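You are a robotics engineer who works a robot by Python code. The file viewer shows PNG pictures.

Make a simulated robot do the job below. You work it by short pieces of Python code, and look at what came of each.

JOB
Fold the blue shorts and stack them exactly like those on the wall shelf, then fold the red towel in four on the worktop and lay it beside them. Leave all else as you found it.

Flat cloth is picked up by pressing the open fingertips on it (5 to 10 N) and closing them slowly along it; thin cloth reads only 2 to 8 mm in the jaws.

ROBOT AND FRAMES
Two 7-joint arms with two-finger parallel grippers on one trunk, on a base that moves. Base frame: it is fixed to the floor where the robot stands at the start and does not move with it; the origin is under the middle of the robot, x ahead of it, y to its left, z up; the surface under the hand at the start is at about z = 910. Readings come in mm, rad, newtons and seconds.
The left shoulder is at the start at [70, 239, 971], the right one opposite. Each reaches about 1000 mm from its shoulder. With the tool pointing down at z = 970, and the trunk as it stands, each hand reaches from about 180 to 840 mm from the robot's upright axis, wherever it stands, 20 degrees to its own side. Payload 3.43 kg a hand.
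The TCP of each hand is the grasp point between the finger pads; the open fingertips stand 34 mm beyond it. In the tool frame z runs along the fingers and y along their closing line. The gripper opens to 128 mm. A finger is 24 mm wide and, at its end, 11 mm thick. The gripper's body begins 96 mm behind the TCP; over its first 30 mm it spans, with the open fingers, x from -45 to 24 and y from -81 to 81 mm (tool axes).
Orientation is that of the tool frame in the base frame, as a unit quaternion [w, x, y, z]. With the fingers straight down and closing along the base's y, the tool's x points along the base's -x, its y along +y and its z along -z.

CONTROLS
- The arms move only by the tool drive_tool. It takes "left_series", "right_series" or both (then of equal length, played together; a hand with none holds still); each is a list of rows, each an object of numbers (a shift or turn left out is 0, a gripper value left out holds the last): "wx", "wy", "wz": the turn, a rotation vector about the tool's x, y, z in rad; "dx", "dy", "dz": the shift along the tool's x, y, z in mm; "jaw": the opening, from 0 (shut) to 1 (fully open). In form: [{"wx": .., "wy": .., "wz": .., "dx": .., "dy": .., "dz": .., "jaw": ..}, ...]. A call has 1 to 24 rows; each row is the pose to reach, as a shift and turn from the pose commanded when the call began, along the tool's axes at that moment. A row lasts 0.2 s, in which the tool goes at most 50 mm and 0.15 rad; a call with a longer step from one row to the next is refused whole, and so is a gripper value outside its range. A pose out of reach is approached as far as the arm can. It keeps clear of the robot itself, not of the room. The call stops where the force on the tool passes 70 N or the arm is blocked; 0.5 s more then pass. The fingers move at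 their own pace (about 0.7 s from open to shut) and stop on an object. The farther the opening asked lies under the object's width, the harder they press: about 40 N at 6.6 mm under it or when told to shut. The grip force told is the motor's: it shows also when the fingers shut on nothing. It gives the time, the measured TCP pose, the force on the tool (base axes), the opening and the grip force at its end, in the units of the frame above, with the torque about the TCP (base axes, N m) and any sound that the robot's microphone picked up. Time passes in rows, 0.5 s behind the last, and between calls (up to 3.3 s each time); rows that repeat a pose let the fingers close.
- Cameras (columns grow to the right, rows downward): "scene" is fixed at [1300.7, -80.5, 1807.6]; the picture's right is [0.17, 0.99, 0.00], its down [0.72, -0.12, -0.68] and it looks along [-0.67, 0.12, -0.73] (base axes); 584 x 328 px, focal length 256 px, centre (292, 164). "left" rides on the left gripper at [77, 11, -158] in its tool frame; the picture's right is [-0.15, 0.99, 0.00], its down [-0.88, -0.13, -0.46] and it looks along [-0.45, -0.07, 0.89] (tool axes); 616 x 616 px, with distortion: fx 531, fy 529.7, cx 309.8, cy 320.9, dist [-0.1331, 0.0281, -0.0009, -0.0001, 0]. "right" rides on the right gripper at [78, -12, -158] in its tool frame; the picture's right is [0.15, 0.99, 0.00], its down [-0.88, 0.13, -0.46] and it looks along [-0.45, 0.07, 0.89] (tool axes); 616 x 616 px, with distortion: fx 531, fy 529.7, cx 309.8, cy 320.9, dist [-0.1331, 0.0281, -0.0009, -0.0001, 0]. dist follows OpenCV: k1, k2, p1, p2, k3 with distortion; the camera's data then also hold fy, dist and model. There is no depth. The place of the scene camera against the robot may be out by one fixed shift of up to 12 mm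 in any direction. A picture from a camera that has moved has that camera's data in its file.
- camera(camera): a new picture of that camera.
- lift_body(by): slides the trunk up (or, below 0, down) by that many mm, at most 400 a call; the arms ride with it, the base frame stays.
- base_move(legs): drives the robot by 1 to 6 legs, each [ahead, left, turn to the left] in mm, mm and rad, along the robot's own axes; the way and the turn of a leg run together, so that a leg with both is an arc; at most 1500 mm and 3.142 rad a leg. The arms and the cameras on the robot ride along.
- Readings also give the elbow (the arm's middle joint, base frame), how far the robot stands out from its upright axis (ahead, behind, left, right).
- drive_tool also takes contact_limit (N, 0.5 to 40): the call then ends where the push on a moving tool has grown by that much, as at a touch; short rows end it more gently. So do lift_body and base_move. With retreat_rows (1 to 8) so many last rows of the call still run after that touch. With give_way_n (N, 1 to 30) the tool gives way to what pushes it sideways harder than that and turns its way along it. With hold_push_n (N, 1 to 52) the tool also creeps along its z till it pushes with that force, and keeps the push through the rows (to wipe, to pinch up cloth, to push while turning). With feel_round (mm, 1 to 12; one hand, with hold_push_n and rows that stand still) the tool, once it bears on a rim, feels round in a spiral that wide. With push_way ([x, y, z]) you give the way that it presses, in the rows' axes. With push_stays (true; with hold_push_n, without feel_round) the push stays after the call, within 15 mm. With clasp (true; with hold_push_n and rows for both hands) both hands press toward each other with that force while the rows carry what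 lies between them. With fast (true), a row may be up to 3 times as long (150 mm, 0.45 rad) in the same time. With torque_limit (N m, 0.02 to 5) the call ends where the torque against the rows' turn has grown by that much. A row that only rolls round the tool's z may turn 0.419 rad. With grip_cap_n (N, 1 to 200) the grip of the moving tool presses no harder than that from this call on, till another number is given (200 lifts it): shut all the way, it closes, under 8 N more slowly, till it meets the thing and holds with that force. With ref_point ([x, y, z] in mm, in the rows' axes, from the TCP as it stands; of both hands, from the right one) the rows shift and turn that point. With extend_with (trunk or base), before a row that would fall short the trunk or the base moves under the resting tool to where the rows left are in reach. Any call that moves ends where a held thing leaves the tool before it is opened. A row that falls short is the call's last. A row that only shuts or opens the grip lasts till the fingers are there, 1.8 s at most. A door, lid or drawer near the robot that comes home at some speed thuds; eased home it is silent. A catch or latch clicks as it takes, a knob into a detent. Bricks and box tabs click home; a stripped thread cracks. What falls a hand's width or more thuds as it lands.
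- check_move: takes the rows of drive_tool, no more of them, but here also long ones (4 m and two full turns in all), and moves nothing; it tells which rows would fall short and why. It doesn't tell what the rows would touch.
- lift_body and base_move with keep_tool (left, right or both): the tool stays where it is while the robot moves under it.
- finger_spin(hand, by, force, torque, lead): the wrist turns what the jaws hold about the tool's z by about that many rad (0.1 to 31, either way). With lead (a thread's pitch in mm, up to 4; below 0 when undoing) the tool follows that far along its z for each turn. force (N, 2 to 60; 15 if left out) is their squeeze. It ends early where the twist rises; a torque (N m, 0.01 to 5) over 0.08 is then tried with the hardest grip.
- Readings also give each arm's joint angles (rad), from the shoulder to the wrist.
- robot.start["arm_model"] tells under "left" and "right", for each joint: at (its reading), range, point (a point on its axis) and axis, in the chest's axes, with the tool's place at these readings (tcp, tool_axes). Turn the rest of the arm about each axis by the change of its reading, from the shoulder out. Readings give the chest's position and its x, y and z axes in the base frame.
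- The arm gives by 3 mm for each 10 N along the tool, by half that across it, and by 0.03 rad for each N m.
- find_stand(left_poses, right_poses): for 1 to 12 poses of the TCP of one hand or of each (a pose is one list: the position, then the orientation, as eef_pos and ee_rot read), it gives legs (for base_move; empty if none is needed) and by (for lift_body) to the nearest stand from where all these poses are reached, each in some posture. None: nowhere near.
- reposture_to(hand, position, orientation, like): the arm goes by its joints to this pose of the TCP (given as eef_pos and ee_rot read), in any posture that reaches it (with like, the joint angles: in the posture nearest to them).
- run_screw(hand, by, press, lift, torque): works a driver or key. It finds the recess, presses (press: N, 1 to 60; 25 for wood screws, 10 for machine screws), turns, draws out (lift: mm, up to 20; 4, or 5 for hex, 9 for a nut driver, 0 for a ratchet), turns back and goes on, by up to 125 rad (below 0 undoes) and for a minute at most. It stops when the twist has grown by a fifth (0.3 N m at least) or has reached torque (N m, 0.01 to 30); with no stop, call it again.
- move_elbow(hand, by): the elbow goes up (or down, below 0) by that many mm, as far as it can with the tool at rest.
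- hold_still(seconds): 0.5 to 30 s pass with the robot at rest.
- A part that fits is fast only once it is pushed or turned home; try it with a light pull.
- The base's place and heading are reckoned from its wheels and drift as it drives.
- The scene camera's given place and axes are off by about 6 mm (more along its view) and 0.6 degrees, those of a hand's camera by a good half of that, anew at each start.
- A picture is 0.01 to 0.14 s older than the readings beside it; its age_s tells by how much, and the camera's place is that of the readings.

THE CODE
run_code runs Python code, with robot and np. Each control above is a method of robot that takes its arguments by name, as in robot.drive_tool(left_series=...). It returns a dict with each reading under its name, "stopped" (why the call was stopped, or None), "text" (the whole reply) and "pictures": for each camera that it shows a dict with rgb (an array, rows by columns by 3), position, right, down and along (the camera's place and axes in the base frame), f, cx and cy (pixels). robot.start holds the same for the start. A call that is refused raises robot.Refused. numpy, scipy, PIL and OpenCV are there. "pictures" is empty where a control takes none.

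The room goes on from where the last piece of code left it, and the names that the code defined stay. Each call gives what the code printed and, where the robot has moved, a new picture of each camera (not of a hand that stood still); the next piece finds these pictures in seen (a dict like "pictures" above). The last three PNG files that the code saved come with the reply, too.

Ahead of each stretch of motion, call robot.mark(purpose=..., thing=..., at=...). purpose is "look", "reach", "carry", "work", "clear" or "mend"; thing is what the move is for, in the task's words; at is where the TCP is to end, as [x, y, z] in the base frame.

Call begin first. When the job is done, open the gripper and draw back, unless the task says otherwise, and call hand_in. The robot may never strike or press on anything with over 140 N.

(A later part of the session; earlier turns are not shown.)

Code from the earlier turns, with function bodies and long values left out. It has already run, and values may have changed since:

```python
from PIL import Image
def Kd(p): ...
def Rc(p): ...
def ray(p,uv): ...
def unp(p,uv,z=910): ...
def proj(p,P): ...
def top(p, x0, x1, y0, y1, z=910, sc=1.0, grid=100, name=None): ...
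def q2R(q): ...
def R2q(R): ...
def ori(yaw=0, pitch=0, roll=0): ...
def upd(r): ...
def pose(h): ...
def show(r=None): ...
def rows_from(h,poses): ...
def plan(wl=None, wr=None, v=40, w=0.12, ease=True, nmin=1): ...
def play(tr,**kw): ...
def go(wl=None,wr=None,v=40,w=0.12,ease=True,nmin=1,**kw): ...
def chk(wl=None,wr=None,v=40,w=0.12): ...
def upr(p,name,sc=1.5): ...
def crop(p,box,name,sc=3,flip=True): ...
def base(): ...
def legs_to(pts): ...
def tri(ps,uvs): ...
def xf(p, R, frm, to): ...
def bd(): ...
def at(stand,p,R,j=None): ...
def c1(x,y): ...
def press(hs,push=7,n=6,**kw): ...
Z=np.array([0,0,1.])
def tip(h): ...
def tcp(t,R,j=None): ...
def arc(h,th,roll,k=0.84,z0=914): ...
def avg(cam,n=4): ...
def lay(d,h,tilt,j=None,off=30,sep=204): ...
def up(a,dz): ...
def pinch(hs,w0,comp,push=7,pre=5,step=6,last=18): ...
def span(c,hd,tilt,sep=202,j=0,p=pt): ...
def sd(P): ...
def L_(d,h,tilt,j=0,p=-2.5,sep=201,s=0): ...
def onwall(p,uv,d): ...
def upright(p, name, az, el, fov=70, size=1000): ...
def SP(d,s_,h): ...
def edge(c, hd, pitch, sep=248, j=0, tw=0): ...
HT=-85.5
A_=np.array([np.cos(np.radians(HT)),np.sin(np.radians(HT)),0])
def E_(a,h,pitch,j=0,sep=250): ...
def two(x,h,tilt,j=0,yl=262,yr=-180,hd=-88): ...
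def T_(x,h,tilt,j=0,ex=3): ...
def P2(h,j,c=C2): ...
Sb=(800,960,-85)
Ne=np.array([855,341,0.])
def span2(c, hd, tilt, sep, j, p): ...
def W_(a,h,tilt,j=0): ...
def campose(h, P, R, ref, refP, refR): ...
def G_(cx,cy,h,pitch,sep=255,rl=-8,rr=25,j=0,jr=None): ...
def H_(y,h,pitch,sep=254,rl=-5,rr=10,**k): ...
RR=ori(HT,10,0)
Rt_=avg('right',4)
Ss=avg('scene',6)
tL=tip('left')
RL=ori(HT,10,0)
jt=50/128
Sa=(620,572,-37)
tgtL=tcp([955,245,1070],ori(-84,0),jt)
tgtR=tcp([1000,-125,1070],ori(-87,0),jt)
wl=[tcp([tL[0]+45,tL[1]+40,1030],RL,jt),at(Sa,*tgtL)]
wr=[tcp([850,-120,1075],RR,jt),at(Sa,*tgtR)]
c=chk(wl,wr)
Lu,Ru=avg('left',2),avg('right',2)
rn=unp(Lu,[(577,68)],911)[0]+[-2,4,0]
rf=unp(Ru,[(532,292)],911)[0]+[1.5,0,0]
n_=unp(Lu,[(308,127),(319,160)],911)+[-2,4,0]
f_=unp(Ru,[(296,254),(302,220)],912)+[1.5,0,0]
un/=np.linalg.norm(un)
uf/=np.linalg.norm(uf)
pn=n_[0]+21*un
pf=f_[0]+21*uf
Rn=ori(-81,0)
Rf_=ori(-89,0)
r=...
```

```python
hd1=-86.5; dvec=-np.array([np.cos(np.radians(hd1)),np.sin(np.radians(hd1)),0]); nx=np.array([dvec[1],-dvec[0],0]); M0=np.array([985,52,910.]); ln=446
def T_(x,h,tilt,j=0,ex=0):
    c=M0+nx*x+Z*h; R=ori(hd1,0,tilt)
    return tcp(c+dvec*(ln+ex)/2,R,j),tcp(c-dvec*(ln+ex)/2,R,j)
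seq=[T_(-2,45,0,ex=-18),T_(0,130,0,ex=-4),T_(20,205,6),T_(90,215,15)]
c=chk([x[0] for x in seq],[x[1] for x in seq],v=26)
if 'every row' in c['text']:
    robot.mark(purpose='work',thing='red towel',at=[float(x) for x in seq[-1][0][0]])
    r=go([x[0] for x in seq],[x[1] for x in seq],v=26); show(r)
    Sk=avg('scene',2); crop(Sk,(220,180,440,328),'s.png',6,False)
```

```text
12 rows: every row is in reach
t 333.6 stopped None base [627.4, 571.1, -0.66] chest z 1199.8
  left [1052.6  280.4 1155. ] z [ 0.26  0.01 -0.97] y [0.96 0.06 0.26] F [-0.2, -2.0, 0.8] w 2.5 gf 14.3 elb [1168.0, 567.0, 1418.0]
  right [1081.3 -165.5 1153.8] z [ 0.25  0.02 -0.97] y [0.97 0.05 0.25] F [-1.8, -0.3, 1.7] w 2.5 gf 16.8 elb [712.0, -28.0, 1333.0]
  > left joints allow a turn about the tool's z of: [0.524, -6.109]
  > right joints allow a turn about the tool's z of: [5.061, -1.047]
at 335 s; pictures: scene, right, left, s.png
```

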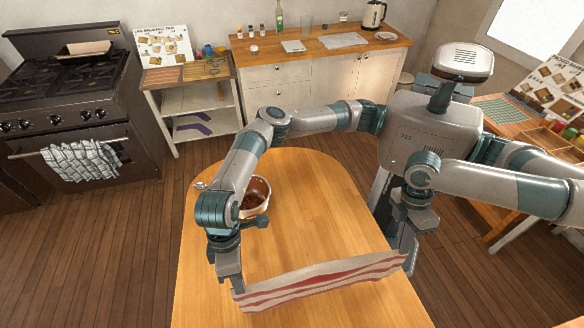

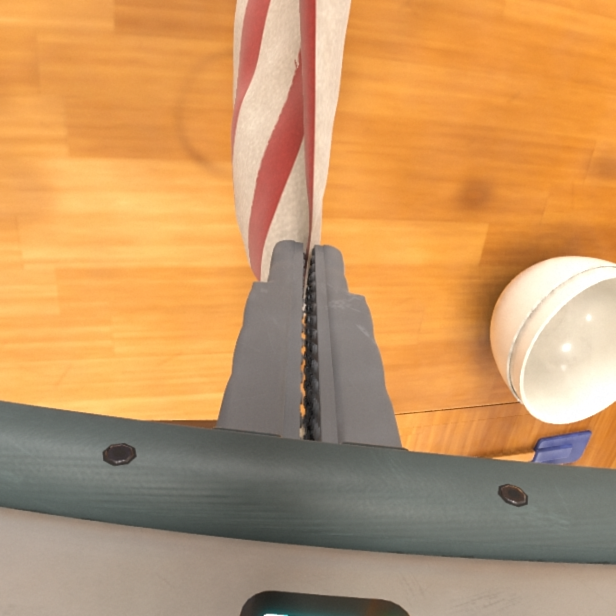

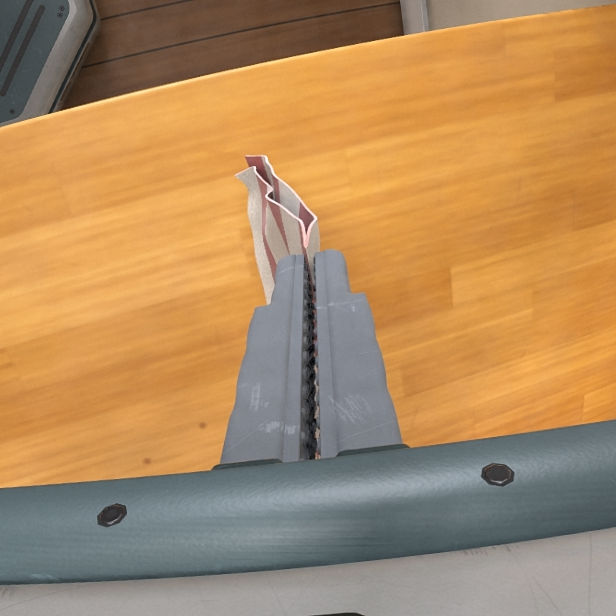

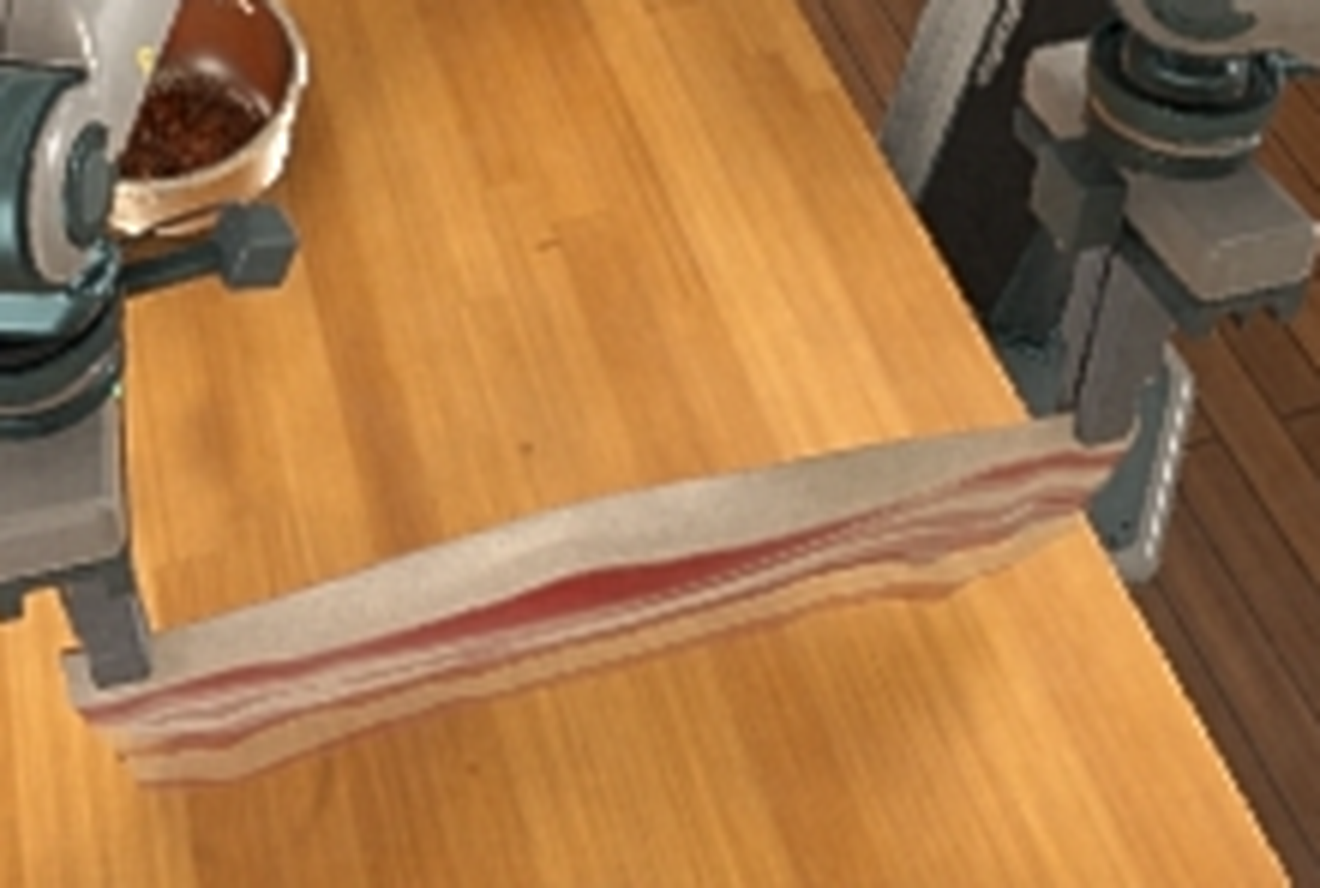

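```python
seq=[T_(135,208,25,ex=2),T_(180,192,33,ex=3)]
r=go([x[0] for x in seq],[x[1] for x in seq],v=14,w=0.06); show(r)
ims=[robot.camera(camera='right')['pictures']['right']['rgb'][:400,100:450] for _ in range(3)]
Image.fromarray(np.hstack(ims)).save('r.png')
```

```text
t 340.1 stopped None base [627.3, 571.1, -0.66] chest z 1199.3
  left [1133.  286. 1130.] z [ 0.55  0.04 -0.84] y [0.83 0.05 0.55] F [0.0, -1.6, 1.2] w 2.5 gf 13.6 elb [1167.0, 563.0, 1416.0]
  right [1159.8 -162.  1131.1] z [ 0.55  0.04 -0.83] y [0.83 0.05 0.55] F [-0.8, -1.5, 1.3] w 2.5 gf 17.4 elb [715.0, -38.0, 1296.0]
  > left joints allow a turn about the tool's z of: [0.524, -5.411]
  > right joints allow a turn about the tool's z of: [5.236, -1.047]
at 340 s; pictures: scene, right, left, r.png
```

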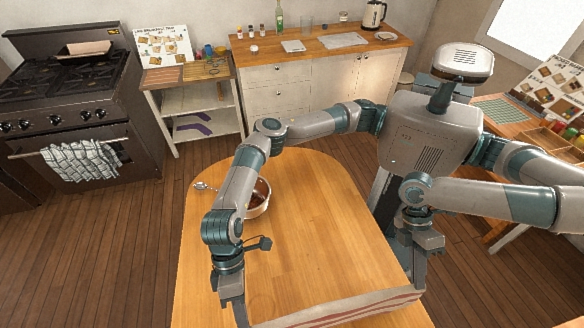

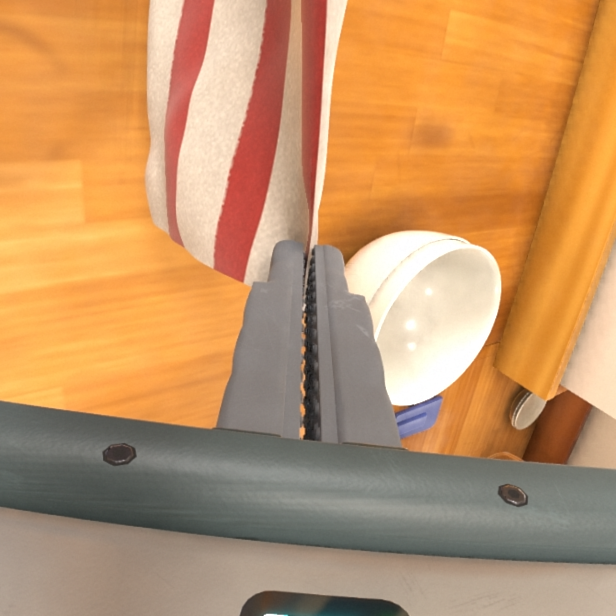

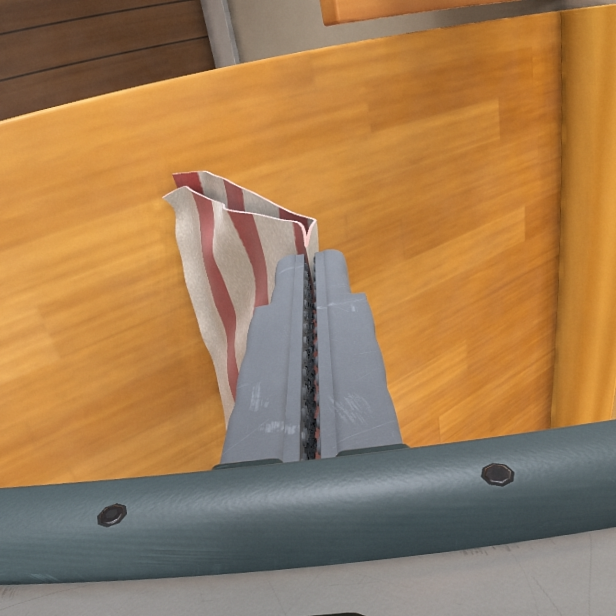

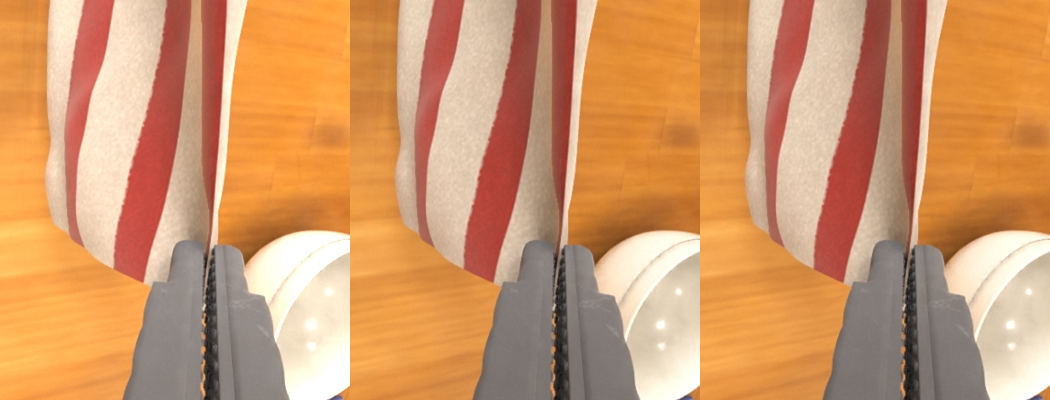

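```python
seq=[T_(192,165,32,ex=3),T_(186,145,33,ex=3),T_(160,118,35,ex=3),T_(115,76,39,ex=3),T_(60,32,43,ex=3),T_(0,13,46,ex=3)]
jo=20/128
rel=[T_(-2,15,46,jo,ex=4),T_(-3,16,46,jo,ex=4),T_(-14,20,46,jo,ex=4),T_(-32,38,42,jo,ex=4),T_(-20,100,20,jo,ex=0),T_(70,150,0,76/128,ex=-70)]
c=chk([x[0] for x in seq+rel],[x[1] for x in seq+rel],v=22)
if 'every row' in c['text']:
    robot.mark(purpose='work',thing='red towel',at=[float(x) for x in seq[-1][0][0]])
    r=go([x[0] for x in seq],[x[1] for x in seq],v=20); show(r)
    robot.mark(purpose='clear',thing='red towel',at=[float(x) for x in rel[-1][0][0]])
    r=go([x[0] for x in rel[:3]],[x[1] for x in rel[:3]],v=7)
    r=go([x[0] for x in rel[3:]],[x[1] for x in rel[3:]],v=30); show(r)
```

```text
25 rows: every row is in reach
t 344.1 stopped None base [627.3, 571.1, -0.66] chest z 1200.6
  left [946.4 275.2 947.2] z [ 0.72  0.04 -0.7 ] y [0.7  0.04 0.72] F [1.6, -1.6, 1.0] w 2.5 gf 14.1 elb [1044.0, 359.0, 1299.0]
  right [ 973.2 -173.4  947. ] z [ 0.72  0.04 -0.7 ] y [0.7  0.04 0.72] F [-0.3, -1.8, 1.1] w 2.8 gf 17.3 elb [487.0, -86.0, 1193.0]
  > left joints allow a turn about the tool's z of: [1.222, -4.712]
  > right joints allow a turn about the tool's z of: [5.585, -1.047]
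t 348.8 stopped None base [627.3, 571.1, -0.66] chest z 1200.4
  left [1044.   245.  1094.5] z [ 0. -0. -1.] y [ 1.    0.06 -0.  ] F [-0.9, -1.6, 1.2] w 76.0 gf 0.1 elb [1207.0, 544.0, 1310.0]
  right [1066.3 -132.6 1093.9] z [ 0.  0. -1.] y [1.   0.06 0.  ] F [-1.4, 0.1, 2.1] w 76.3 gf 0.0 elb [742.0, -18.0, 1317.0]
  > left joints allow a turn about the tool's z of: [0.524, -6.109]
  > right joints allow a turn about the tool's z of: [5.061, -1.047]
at 349 s; pictures: scene, right, left
```

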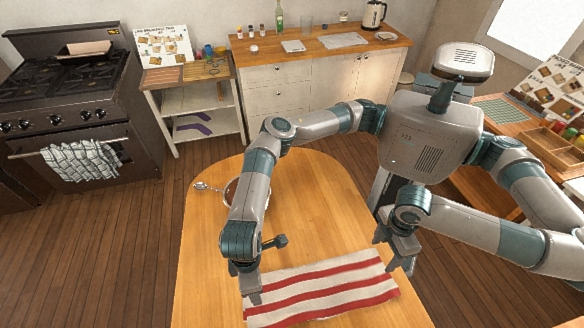

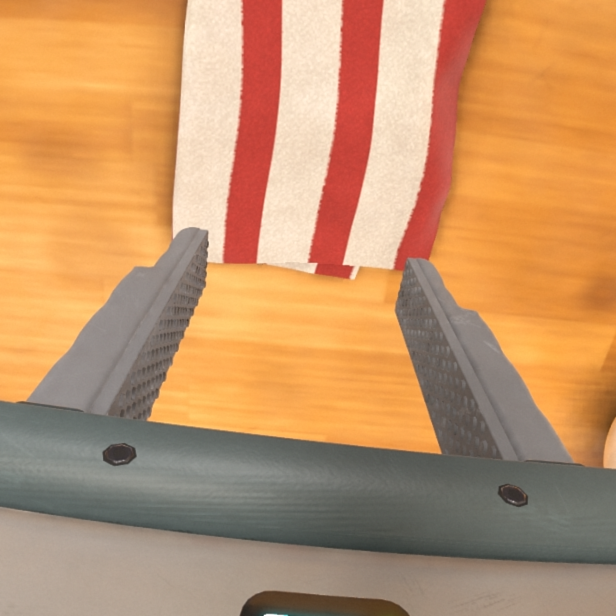

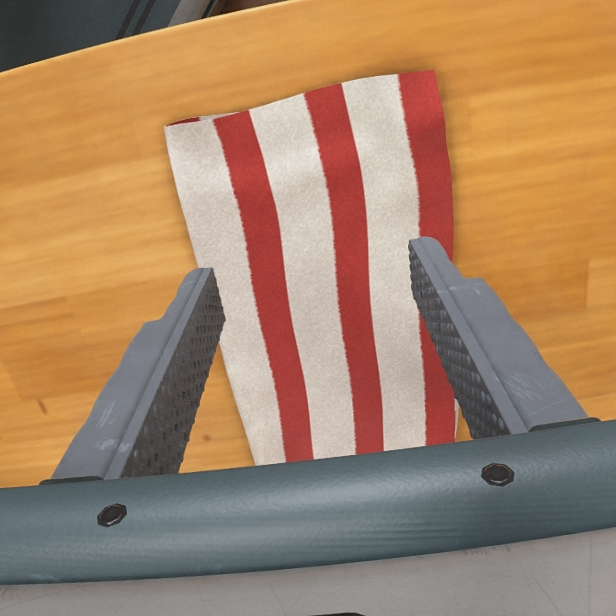

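```python
Lv_,Rv=avg('left',3),avg('right',3)
top(Rv,930,1240,-260,40,z=914,sc=3,grid=50,name='tr.png')
top(Lv_,930,1240,30,330,z=914,sc=3,grid=50,name='tl.png')
Sv=avg('scene',6); top(Sv,900,1220,-270,380,z=913,sc=2,grid=50,name='top.png')
```

```text
at 349 s; pictures: tr.png, tl.png, top.png
```

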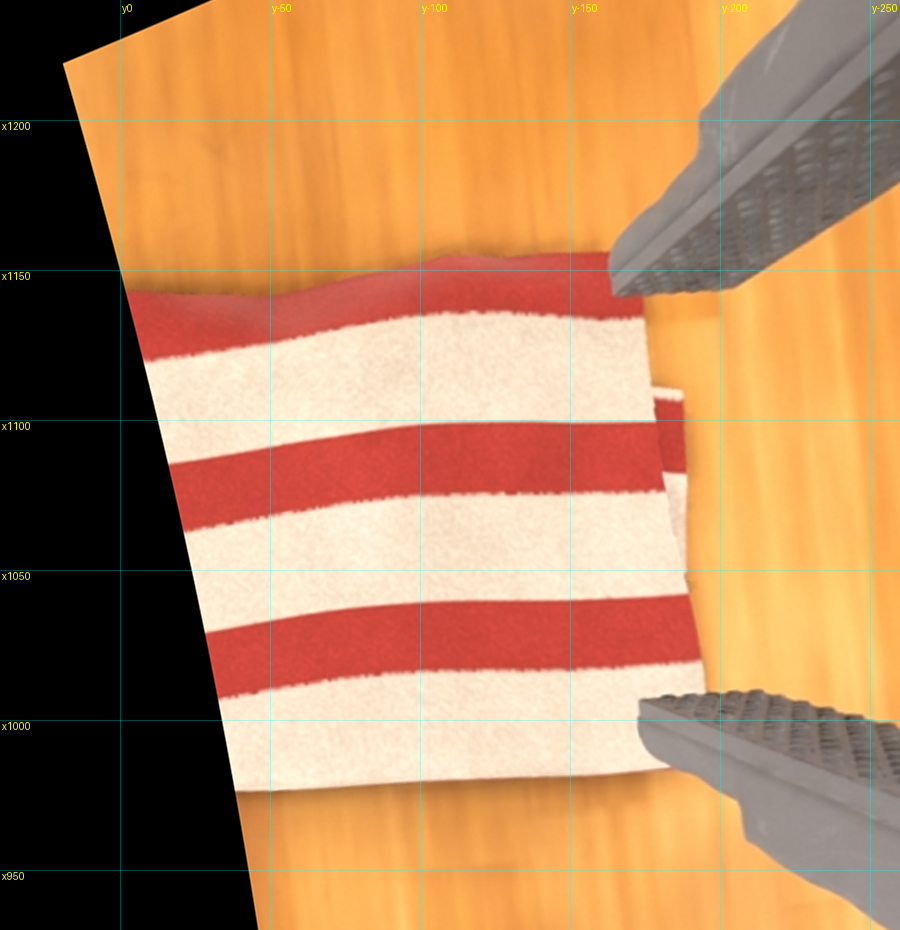

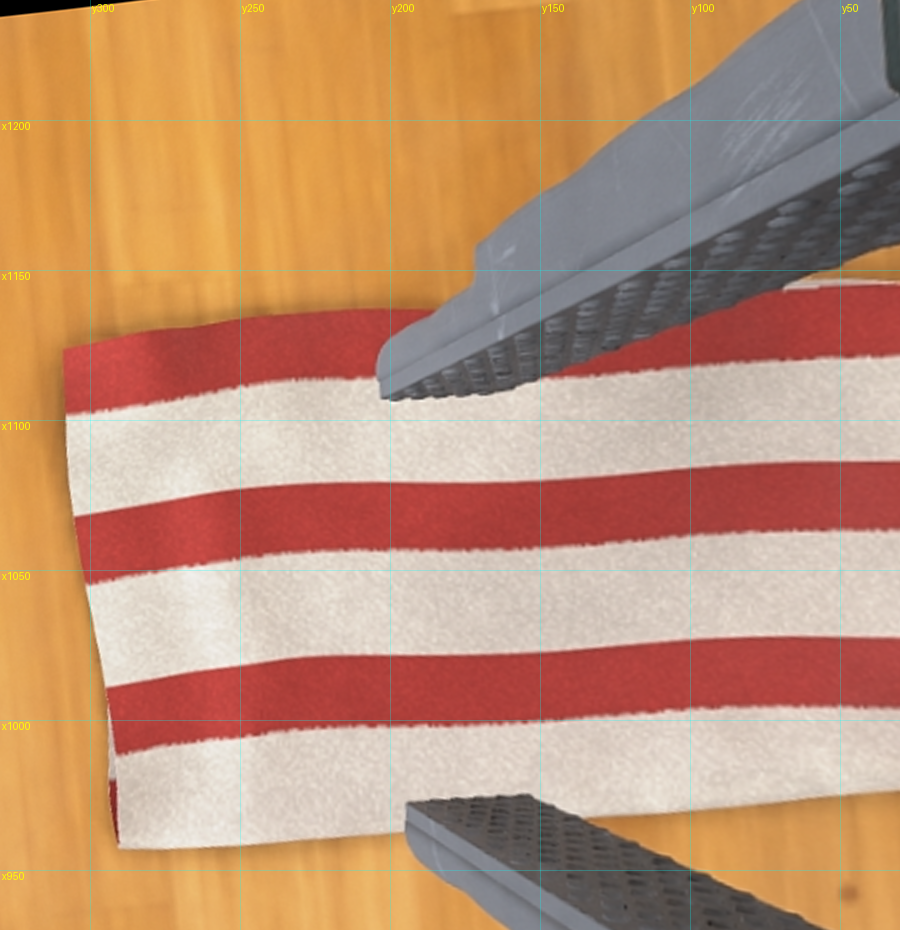

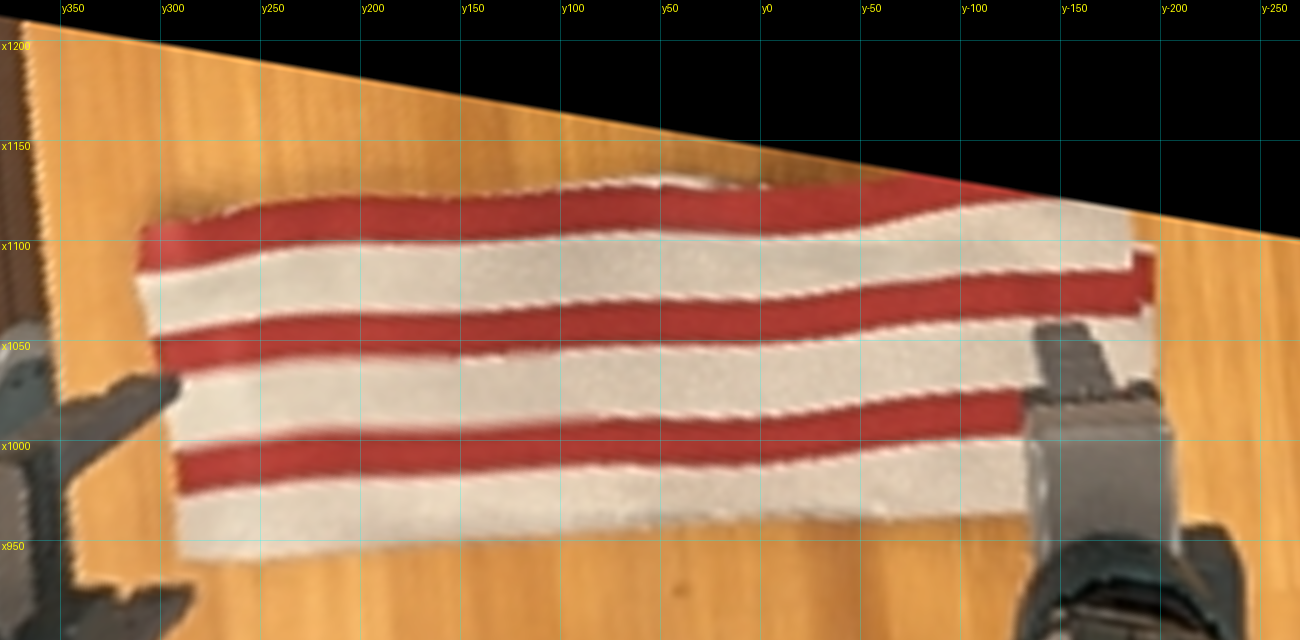

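```python
jc=72/128; pp=-14; sp=124; C2=np.array([1058,57,0.]); hd2=6.5
def P2(h,j,c=None): return span((C2 if c is None else c)+Z*(910+h),hd2,0,sp,j,pp)
wl=[([1108,180,1085],ori(-40,-5),jc),P2(70,jc)[0],P2(7,jc)[0]]
wr=[([985,-60,1085],ori(-130,-5),jc),P2(70,jc)[1],P2(5.5,jc)[1]]
c=chk(wl,wr,w=0.135)
if 'every row' in c['text']:
    robot.mark(purpose='reach',thing='red towel',at=[float(x) for x in wl[-1][0]])
    r=go(wl[:2],wr[:2],w=0.135); show(r)
    r=go(wl[2:],wr[2:],v=22); show(r)
    robot.mark(purpose='work',thing='red towel',at=[float(x) for x in wl[-1][0]])
    r=press(['left','right'],10.5,6); show(r)
```

```text
15 rows: every row is in reach
t 352.2 stopped None base [627.3, 571.1, -0.66] chest z 1200.6
  left [1127.9   63.8 1012.9] z [-0.24 -0.03 -0.97] y [-0.12  0.99  0.  ] F [-0.5, -0.5, -0.4] w 71.9 gf 0.0 elb [1125.0, 409.0, 1243.0]
  right [ 988.3   50.  1013.7] z [ 0.24  0.03 -0.97] y [ 0.11 -0.99 -0.  ] F [-2.6, -1.6, 4.2] w 72.5 gf 0.1 elb [622.0, -54.0, 1348.0]
  > left joints allow a turn about the tool's z of: [1.396, -4.712]
  > right joints allow a turn about the tool's z of: [2.793, -3.316]
t 353.6 stopped None base [627.3, 571.1, -0.66] chest z 1199.3
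  left [1127.7   65.3  949.9] z [-0.24 -0.03 -0.97] y [-0.11  0.99 -0.  ] F [0.5, -1.0, 0.0] w 71.9 gf 0.1 elb [1129.0, 410.0, 1207.0]
  right [987.8  48.2 948.3] z [ 0.24  0.03 -0.97] y [ 0.11 -0.99 -0.  ] F [-2.3, -1.2, 3.9] w 72.5 gf 0.1 elb [637.0, -60.0, 1317.0]
  > left joints allow a turn about the tool's z of: [1.396, -4.712]
  > right joints allow a turn about the tool's z of: [2.618, -3.316]
t 355.1 stopped None base [627.4, 571.1, -0.66] chest z 1199.3
  left [1127.2   65.3  948.3] z [-0.23 -0.03 -0.97] y [-0.11  0.99 -0.  ] F [1.8, -1.5, 10.4] w 71.9 gf 0.0 elb [1128.0, 409.0, 1206.0]
  right [988.5  49.5 947.5] z [ 0.24  0.03 -0.97] y [ 0.11 -0.99  0.  ] F [-2.9, -1.7, 9.1] w 71.3 gf 0.0 elb [638.0, -60.0, 1315.0]
  > left joints allow a turn about the tool's z of: [1.396, -4.712]
  > right joints allow a turn about the tool's z of: [2.618, -3.316]
at 355 s; pictures: scene, right, left
```

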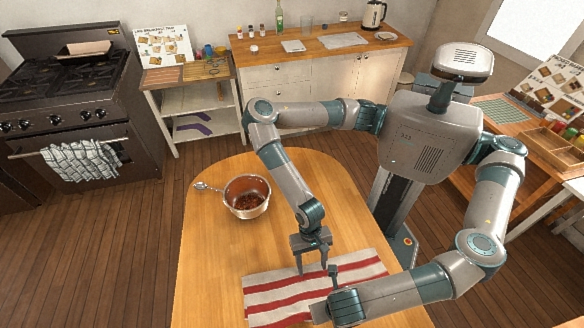

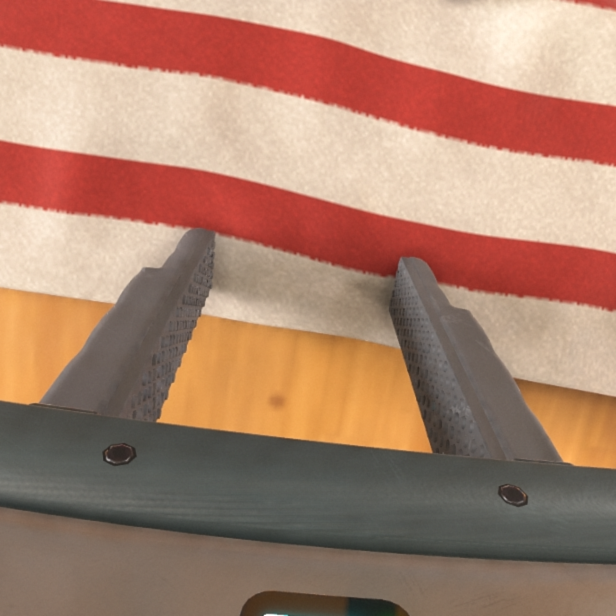

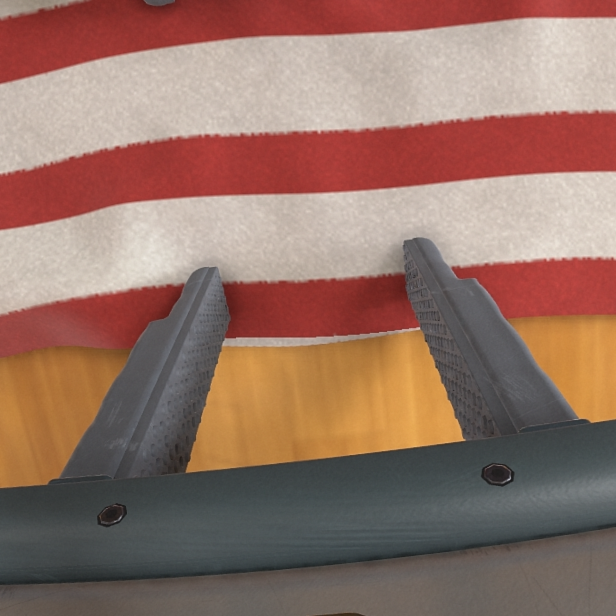

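```python
r=pinch(['left','right'],72,dict(left=0,right=0),push=10.5,pre=1,last=15); show(r)
```

```text
t 360.1 stopped None base [627.3, 571.1, -0.66] chest z 1199.4
  left [1125.3   65.   948.7] z [-0.24 -0.03 -0.97] y [-0.11  0.99 -0.  ] F [-1.1, -0.4, 11.1] w 9.6 gf 38.6 elb [1128.0, 408.0, 1204.0]
  right [989.6  50.3 948.2] z [ 0.24  0.03 -0.97] y [ 0.11 -0.99  0.  ] F [-1.2, -0.4, 10.7] w 4.0 gf 8.5 elb [639.0, -61.0, 1314.0]
  > left joints allow a turn about the tool's z of: [1.396, -4.712]
  > right joints allow a turn about the tool's z of: [2.618, -3.316]
at 360 s; pictures: scene, right, left
```

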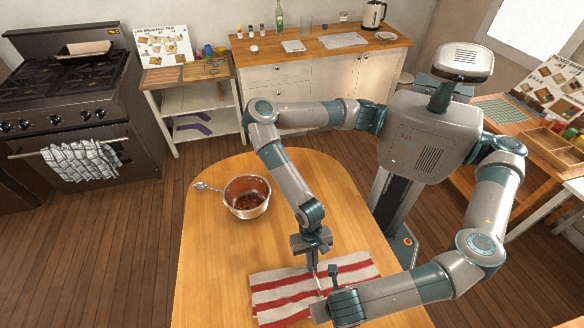

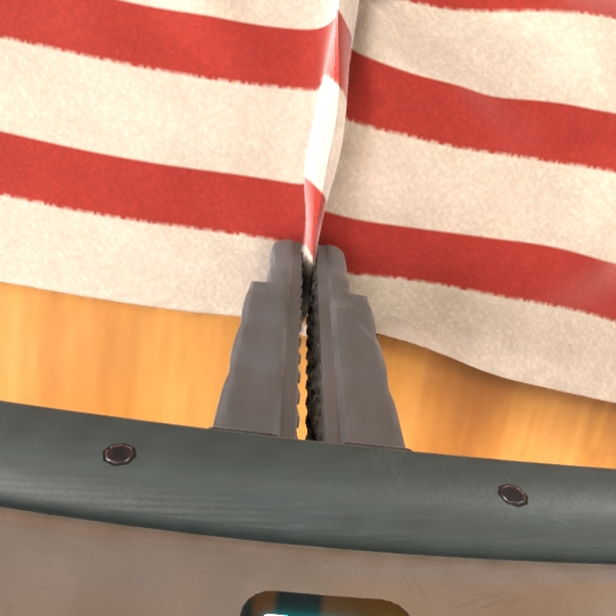

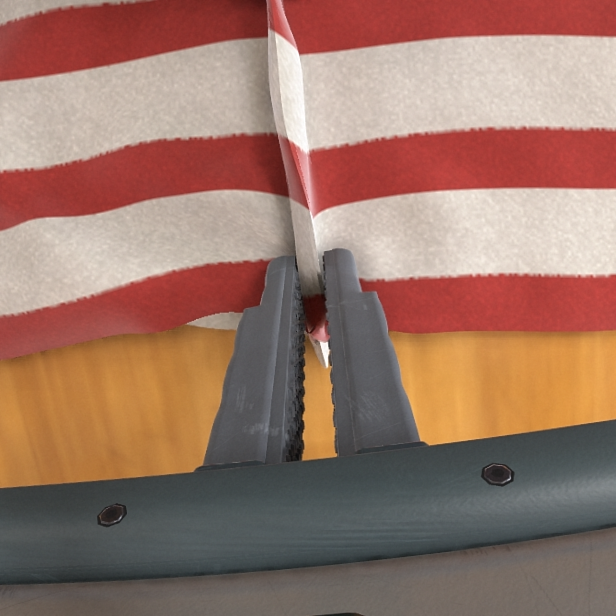

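```python
robot.mark(purpose='mend',thing='red towel',at=[1125,70,949])
r=upd(robot.drive_tool(left_series=[dict(dz=-6.0,jaw=13/128),dict(dz=-7.0,dy=5.0,jaw=20/128),dict(dz=-7.0,dy=5.5,jaw=20.5/128),dict(dz=-2.0,dy=5.5,jaw=20.5/128)])); show(r)
r=upd(robot.drive_tool(left_series=[dict(dz=0.0)]*4+[dict(dy=-3.0,jaw=0.0),dict(dy=-5.5,jaw=0.0),dict(dy=-5.5,jaw=0.0)],hold_push_n=8)); show(r)
```

```text
t 361.3 stopped None base [627.4, 571.1, -0.66] chest z 1199.4
  left [1126.    71.   948.6] z [-0.24 -0.03 -0.97] y [-0.12  0.99 -0.01] F [1.0, -2.1, 6.1] w 19.5 gf 0.0 elb [1136.0, 417.0, 1206.0]
  right [989.5  50.2 948.2] z [ 0.24  0.03 -0.97] y [ 0.11 -0.99 -0.  ] F [-1.6, -0.4, 10.5] w 4.0 gf 8.8 elb [638.0, -60.0, 1315.0]
  > left joints allow a turn about the tool's z of: [1.396, -4.712]
t 363.0 stopped None base [627.3, 571.2, -0.66] chest z 1199.3
  left [1126.6   65.9  948.5] z [-0.24 -0.03 -0.97] y [-0.12  0.99 -0.  ] F [0.1, 1.6, 7.8] w 8.1 gf 40.3 elb [1128.0, 409.0, 1205.0]
  right [989.5  50.3 948.2] z [ 0.24  0.03 -0.97] y [ 0.11 -0.99 -0.  ] F [-1.8, -0.8, 11.4] w 4.0 gf 8.6 elb [639.0, -60.0, 1315.0]
  > left joints allow a turn about the tool's z of: [1.396, -4.712]
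at 363 s; pictures: scene
```

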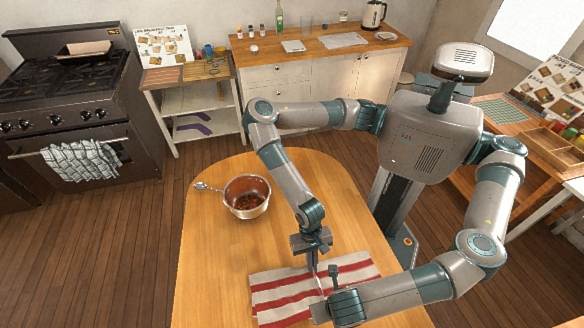

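```python
Lw=avg('left',4); crop(Lw,(230,170,410,400),'l.png',5,False); Image.fromarray(Lw['rgb']).save('l2.png')
```

```text
at 363 s; pictures: l.png, l2.png
```

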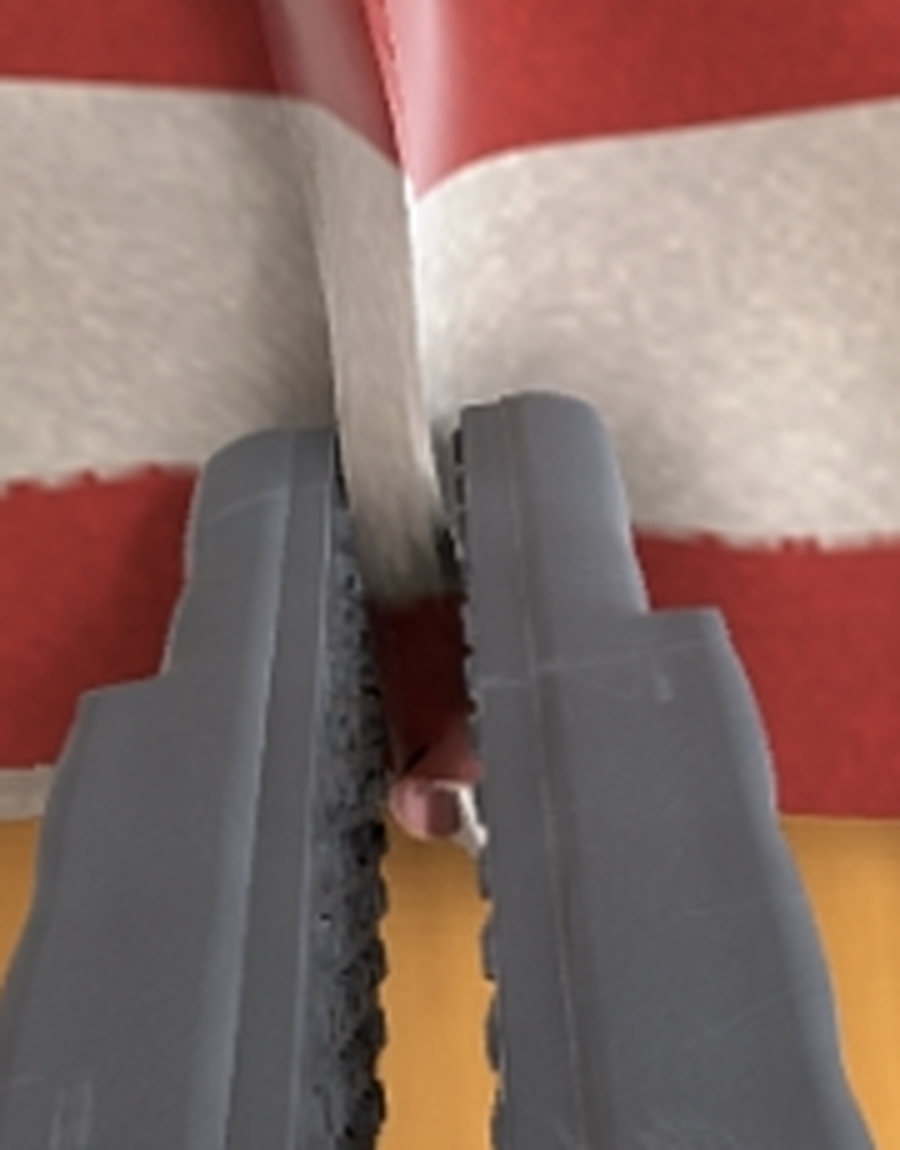

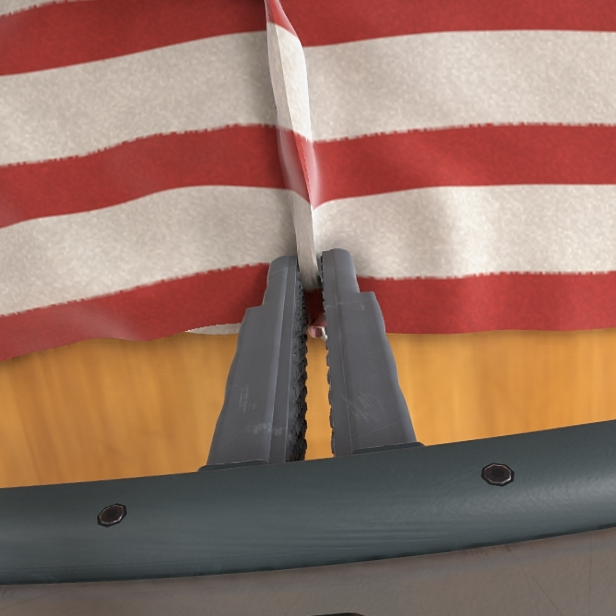

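```python
print(tip('left'),tip('right')); sp=122
C2=np.array([1058,58,0.])
seq=[P2(40,0),P2(125,0)]
robot.mark(purpose='work',thing='red towel',at=[float(x) for x in seq[-1][0][0]])
r=go([x[0] for x in seq],[x[1] for x in seq],v=20); show(r)
Sw=avg('scene',3); crop(Sw,(240,215,400,328),'s.png',7,False)
```

```text
[1118.54425893   64.88752386  915.48364151] [997.75880577  51.23972881 915.23169648]
t 365.3 stopped None base [627.3, 571.1, -0.66] chest z 1200.3
  left [1126.5   64.9 1063.7] z [-0.25 -0.02 -0.97] y [-0.11  0.99  0.  ] F [-0.6, -0.8, -1.2] w 4.3 gf 25.5 elb [1118.0, 407.0, 1268.0]
  right [ 988.8   48.8 1064.3] z [ 0.24  0.03 -0.97] y [ 0.11 -0.99 -0.  ] F [-2.4, -1.6, 3.4] w 3.7 gf 7.5 elb [612.0, -48.0, 1368.0]
  > left joints allow a turn about the tool's z of: [1.396, -4.712]
  > right joints allow a turn about the tool's z of: [2.793, -3.316]
at 365 s; pictures: scene, right, left, s.png
```

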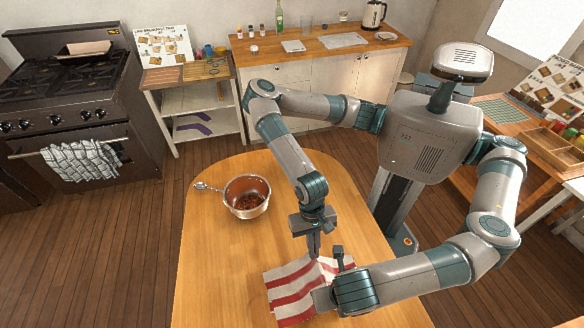

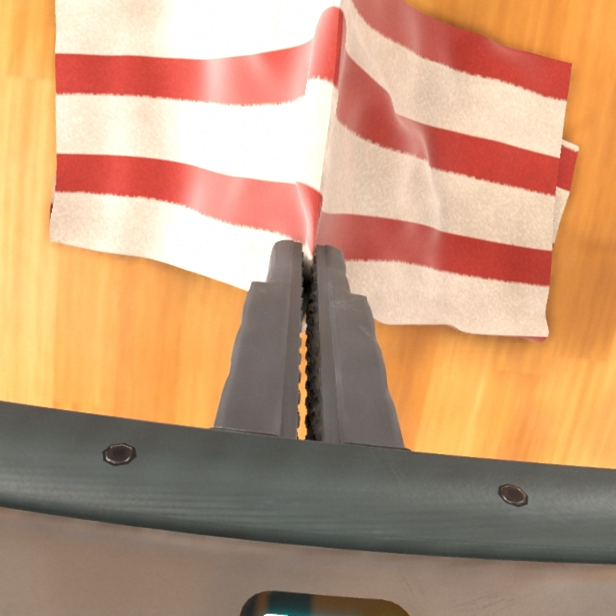

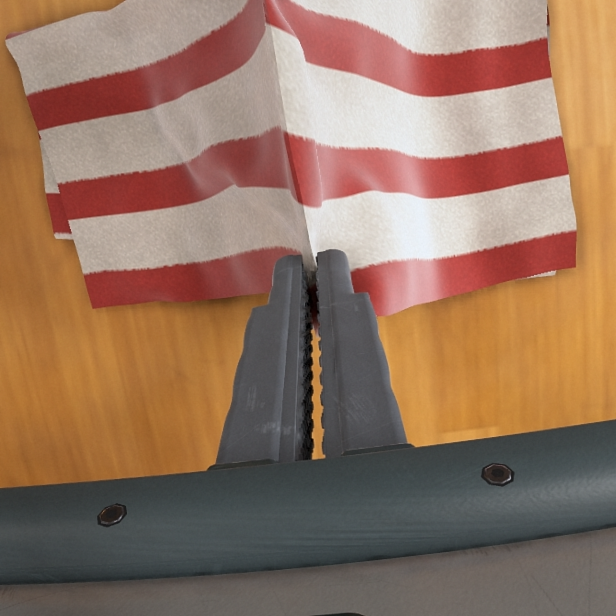

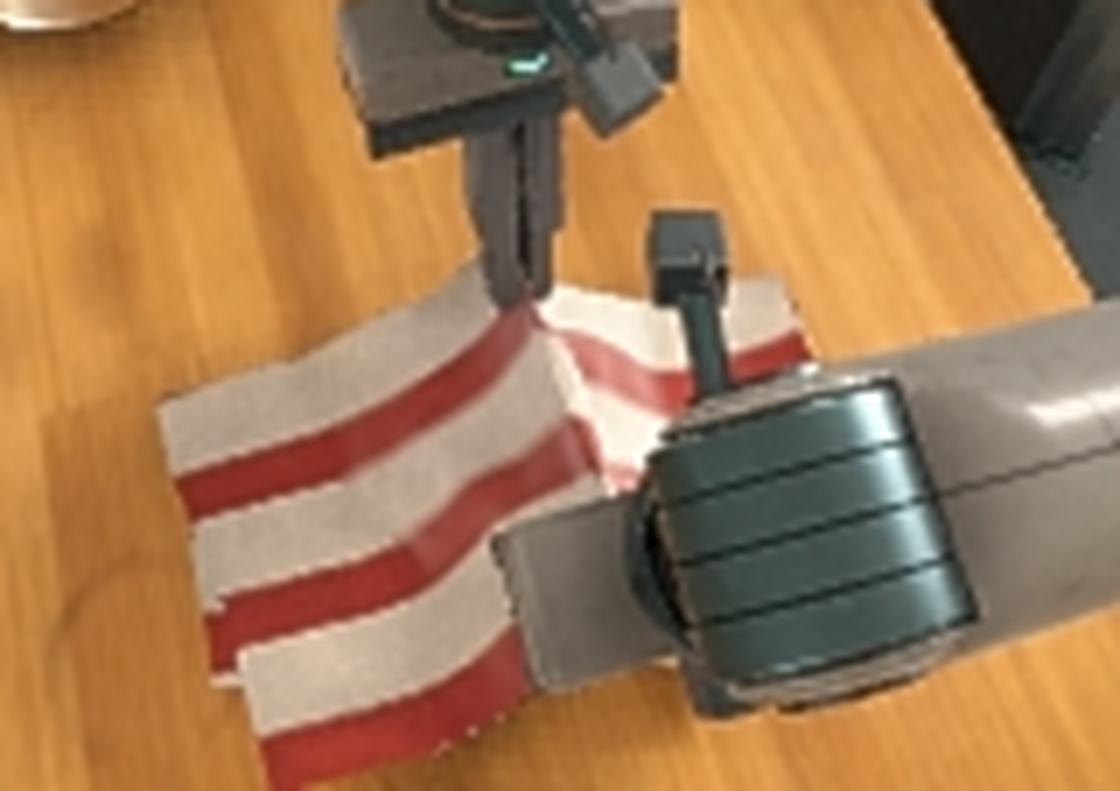

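```python
seq=[P2(200,0,C2+[-8,8,0]),P2(280,0,C2+[-55,40,0])]
robot.mark(purpose='work',thing='red towel',at=[915,365,945])
r=go([x[0] for x in seq],[x[1] for x in seq],v=26); show(r)
if not r['stopped']:
    r=upd(robot.base_move(legs=legs_to([Sb]))); show(r)
    mid=(tip('left')+tip('right'))/2; d=tip('left')-tip('right'); h0=np.degrees(np.arctan2(d[1],d[0])); print(mid,h0,np.linalg.norm(d))
    c1_=Ne+A_*235+Z*(910+275)
    seq=[span(mid+(c1_-mid)*t,h0+(HT+90-h0)*t,22*t,sp,0,pp) for t in(0.33,0.66,1)]+[W_(285,255,30)]
    c=chk([x[0] for x in seq],[x[1] for x in seq],v=22,w=0.08)
    if 'every row' in c['text'] and not r['stopped']:
        r=go([x[0] for x in seq],[x[1] for x in seq],v=22,w=0.08); show(r)
```

```text
t 367.7 stopped None base [627.4, 571.1, -0.66] chest z 1200.0
  left [1070.9  106.6 1222.2] z [-0.24 -0.02 -0.97] y [-0.12  0.99  0.  ] F [-1.5, -0.8, -0.5] w 3.7 gf 39.7 elb [1118.0, 443.0, 1361.0]
  right [ 934.6   90.1 1222.9] z [ 0.24  0.03 -0.97] y [ 0.11 -0.99 -0.  ] F [-1.8, -1.5, 3.6] w 3.7 gf 7.3 elb [554.0, -18.0, 1436.0]
  > left joints allow a turn about the tool's z of: [1.745, -4.712]
  > right joints allow a turn about the tool's z of: [2.967, -3.491]
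t 371.4 stopped None base [802.9, 957.6, -1.47] chest z 1200.0
  left [ 769.3  317.3 1222.2] z [-0.19  0.15 -0.97] y [ 0.64  0.77 -0.  ] F [-1.8, 0.4, -0.7] w 3.7 gf 39.8 elb [1048.0, 514.0, 1361.0]
  right [ 663.4  404.6 1222.5] z [ 0.18 -0.15 -0.97] y [-0.65 -0.76 -0.  ] F [-1.9, -0.2, 3.9] w 3.7 gf 7.8 elb [323.0, 607.0, 1436.0]
[ 716.32817232  360.90309036 1189.34523226] -39.49738875601535 120.91317700437929
18 rows: every row is in reach
t 376.5 stopped None base [802.9, 957.6, -1.47] chest z 1199.8
  left [ 946.1   78.8 1194.2] z [-0.2  -0.5  -0.84] y [-0.07  0.86 -0.5 ] F [-2.0, 0.7, -1.6] w 3.7 gf 40.1 elb [1126.0, 508.0, 1324.0]
  right [ 808.7   68.1 1194.8] z [ 0.28 -0.46 -0.84] y [ 0.07 -0.86  0.5 ] F [0.0, 0.4, 1.7] w 3.7 gf 7.5 elb [555.0, 462.0, 1343.0]
  > left joints allow a turn about the tool's z of: [1.92, -4.189]
  > right joints allow a turn about the tool's z of: [4.189, -1.92]
at 377 s; pictures: scene, right, left
```

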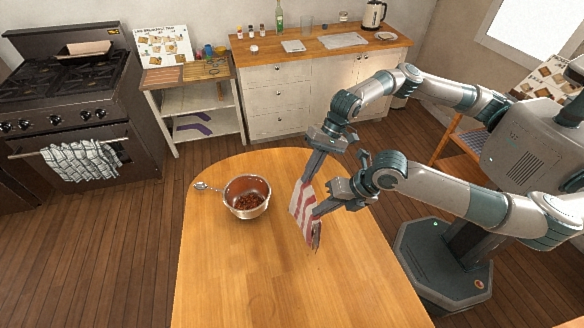

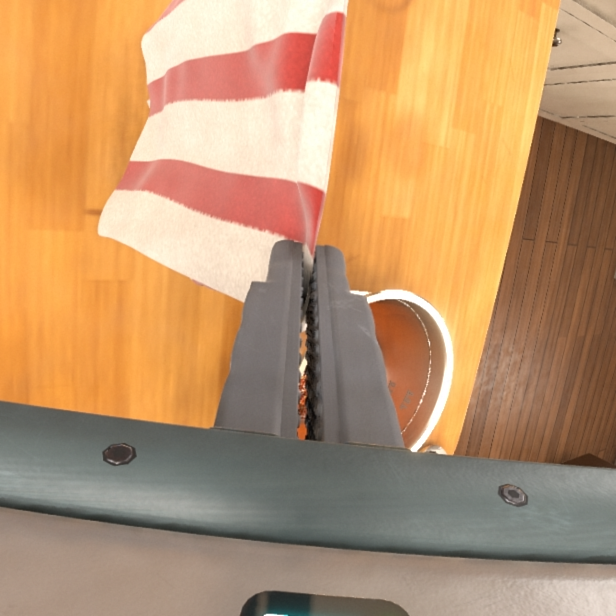

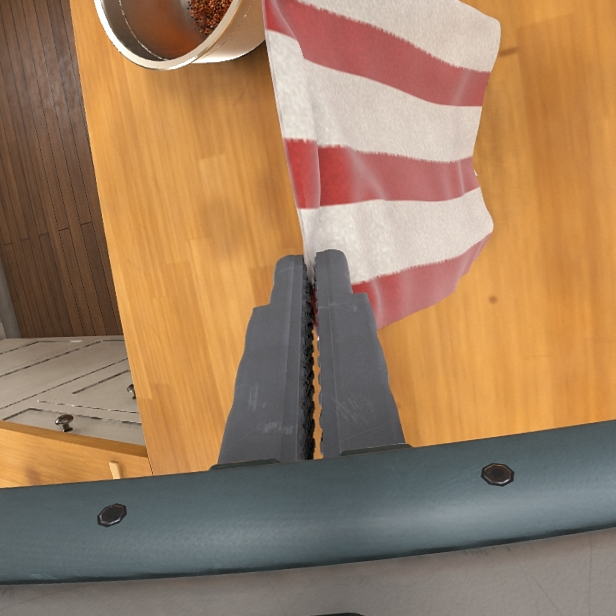

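```python
seq=[W_(287,220,31),W_(268,190,33),W_(215,143,37),W_(130,80,43),W_(58,34,48),W_(4,14,50)]
c=chk([x[0] for x in seq],[x[1] for x in seq],v=20,w=0.08)
if 'every row' in c['text']:
    r=go([x[0] for x in seq],[x[1] for x in seq],v=20,w=0.08); show(r)
    So=avg('scene',4); top(So,680,1020,40,420,z=914,sc=3,grid=50,name='top.png')
```

```text
22 rows: every row is in reach
t 384.1 stopped None base [802.9, 957.6, -1.47] chest z 1199.0
  left [921.6 368.7 945.3] z [-0.18 -0.76 -0.63] y [-0.06  0.64 -0.76] F [-2.2, -0.5, -1.2] w 3.4 gf 39.7 elb [1289.0, 556.0, 1192.0]
  right [784.5 356.  943.9] z [ 0.3  -0.72 -0.62] y [ 0.05 -0.64  0.77] F [0.0, -0.9, 2.3] w 3.7 gf 7.2 elb [412.0, 469.0, 1233.0]
  > left joints allow a turn about the tool's z of: [1.745, -3.665]
  > right joints allow a turn about the tool's z of: [3.491, -4.014]
at 384 s; pictures: scene, right, left, top.png
```

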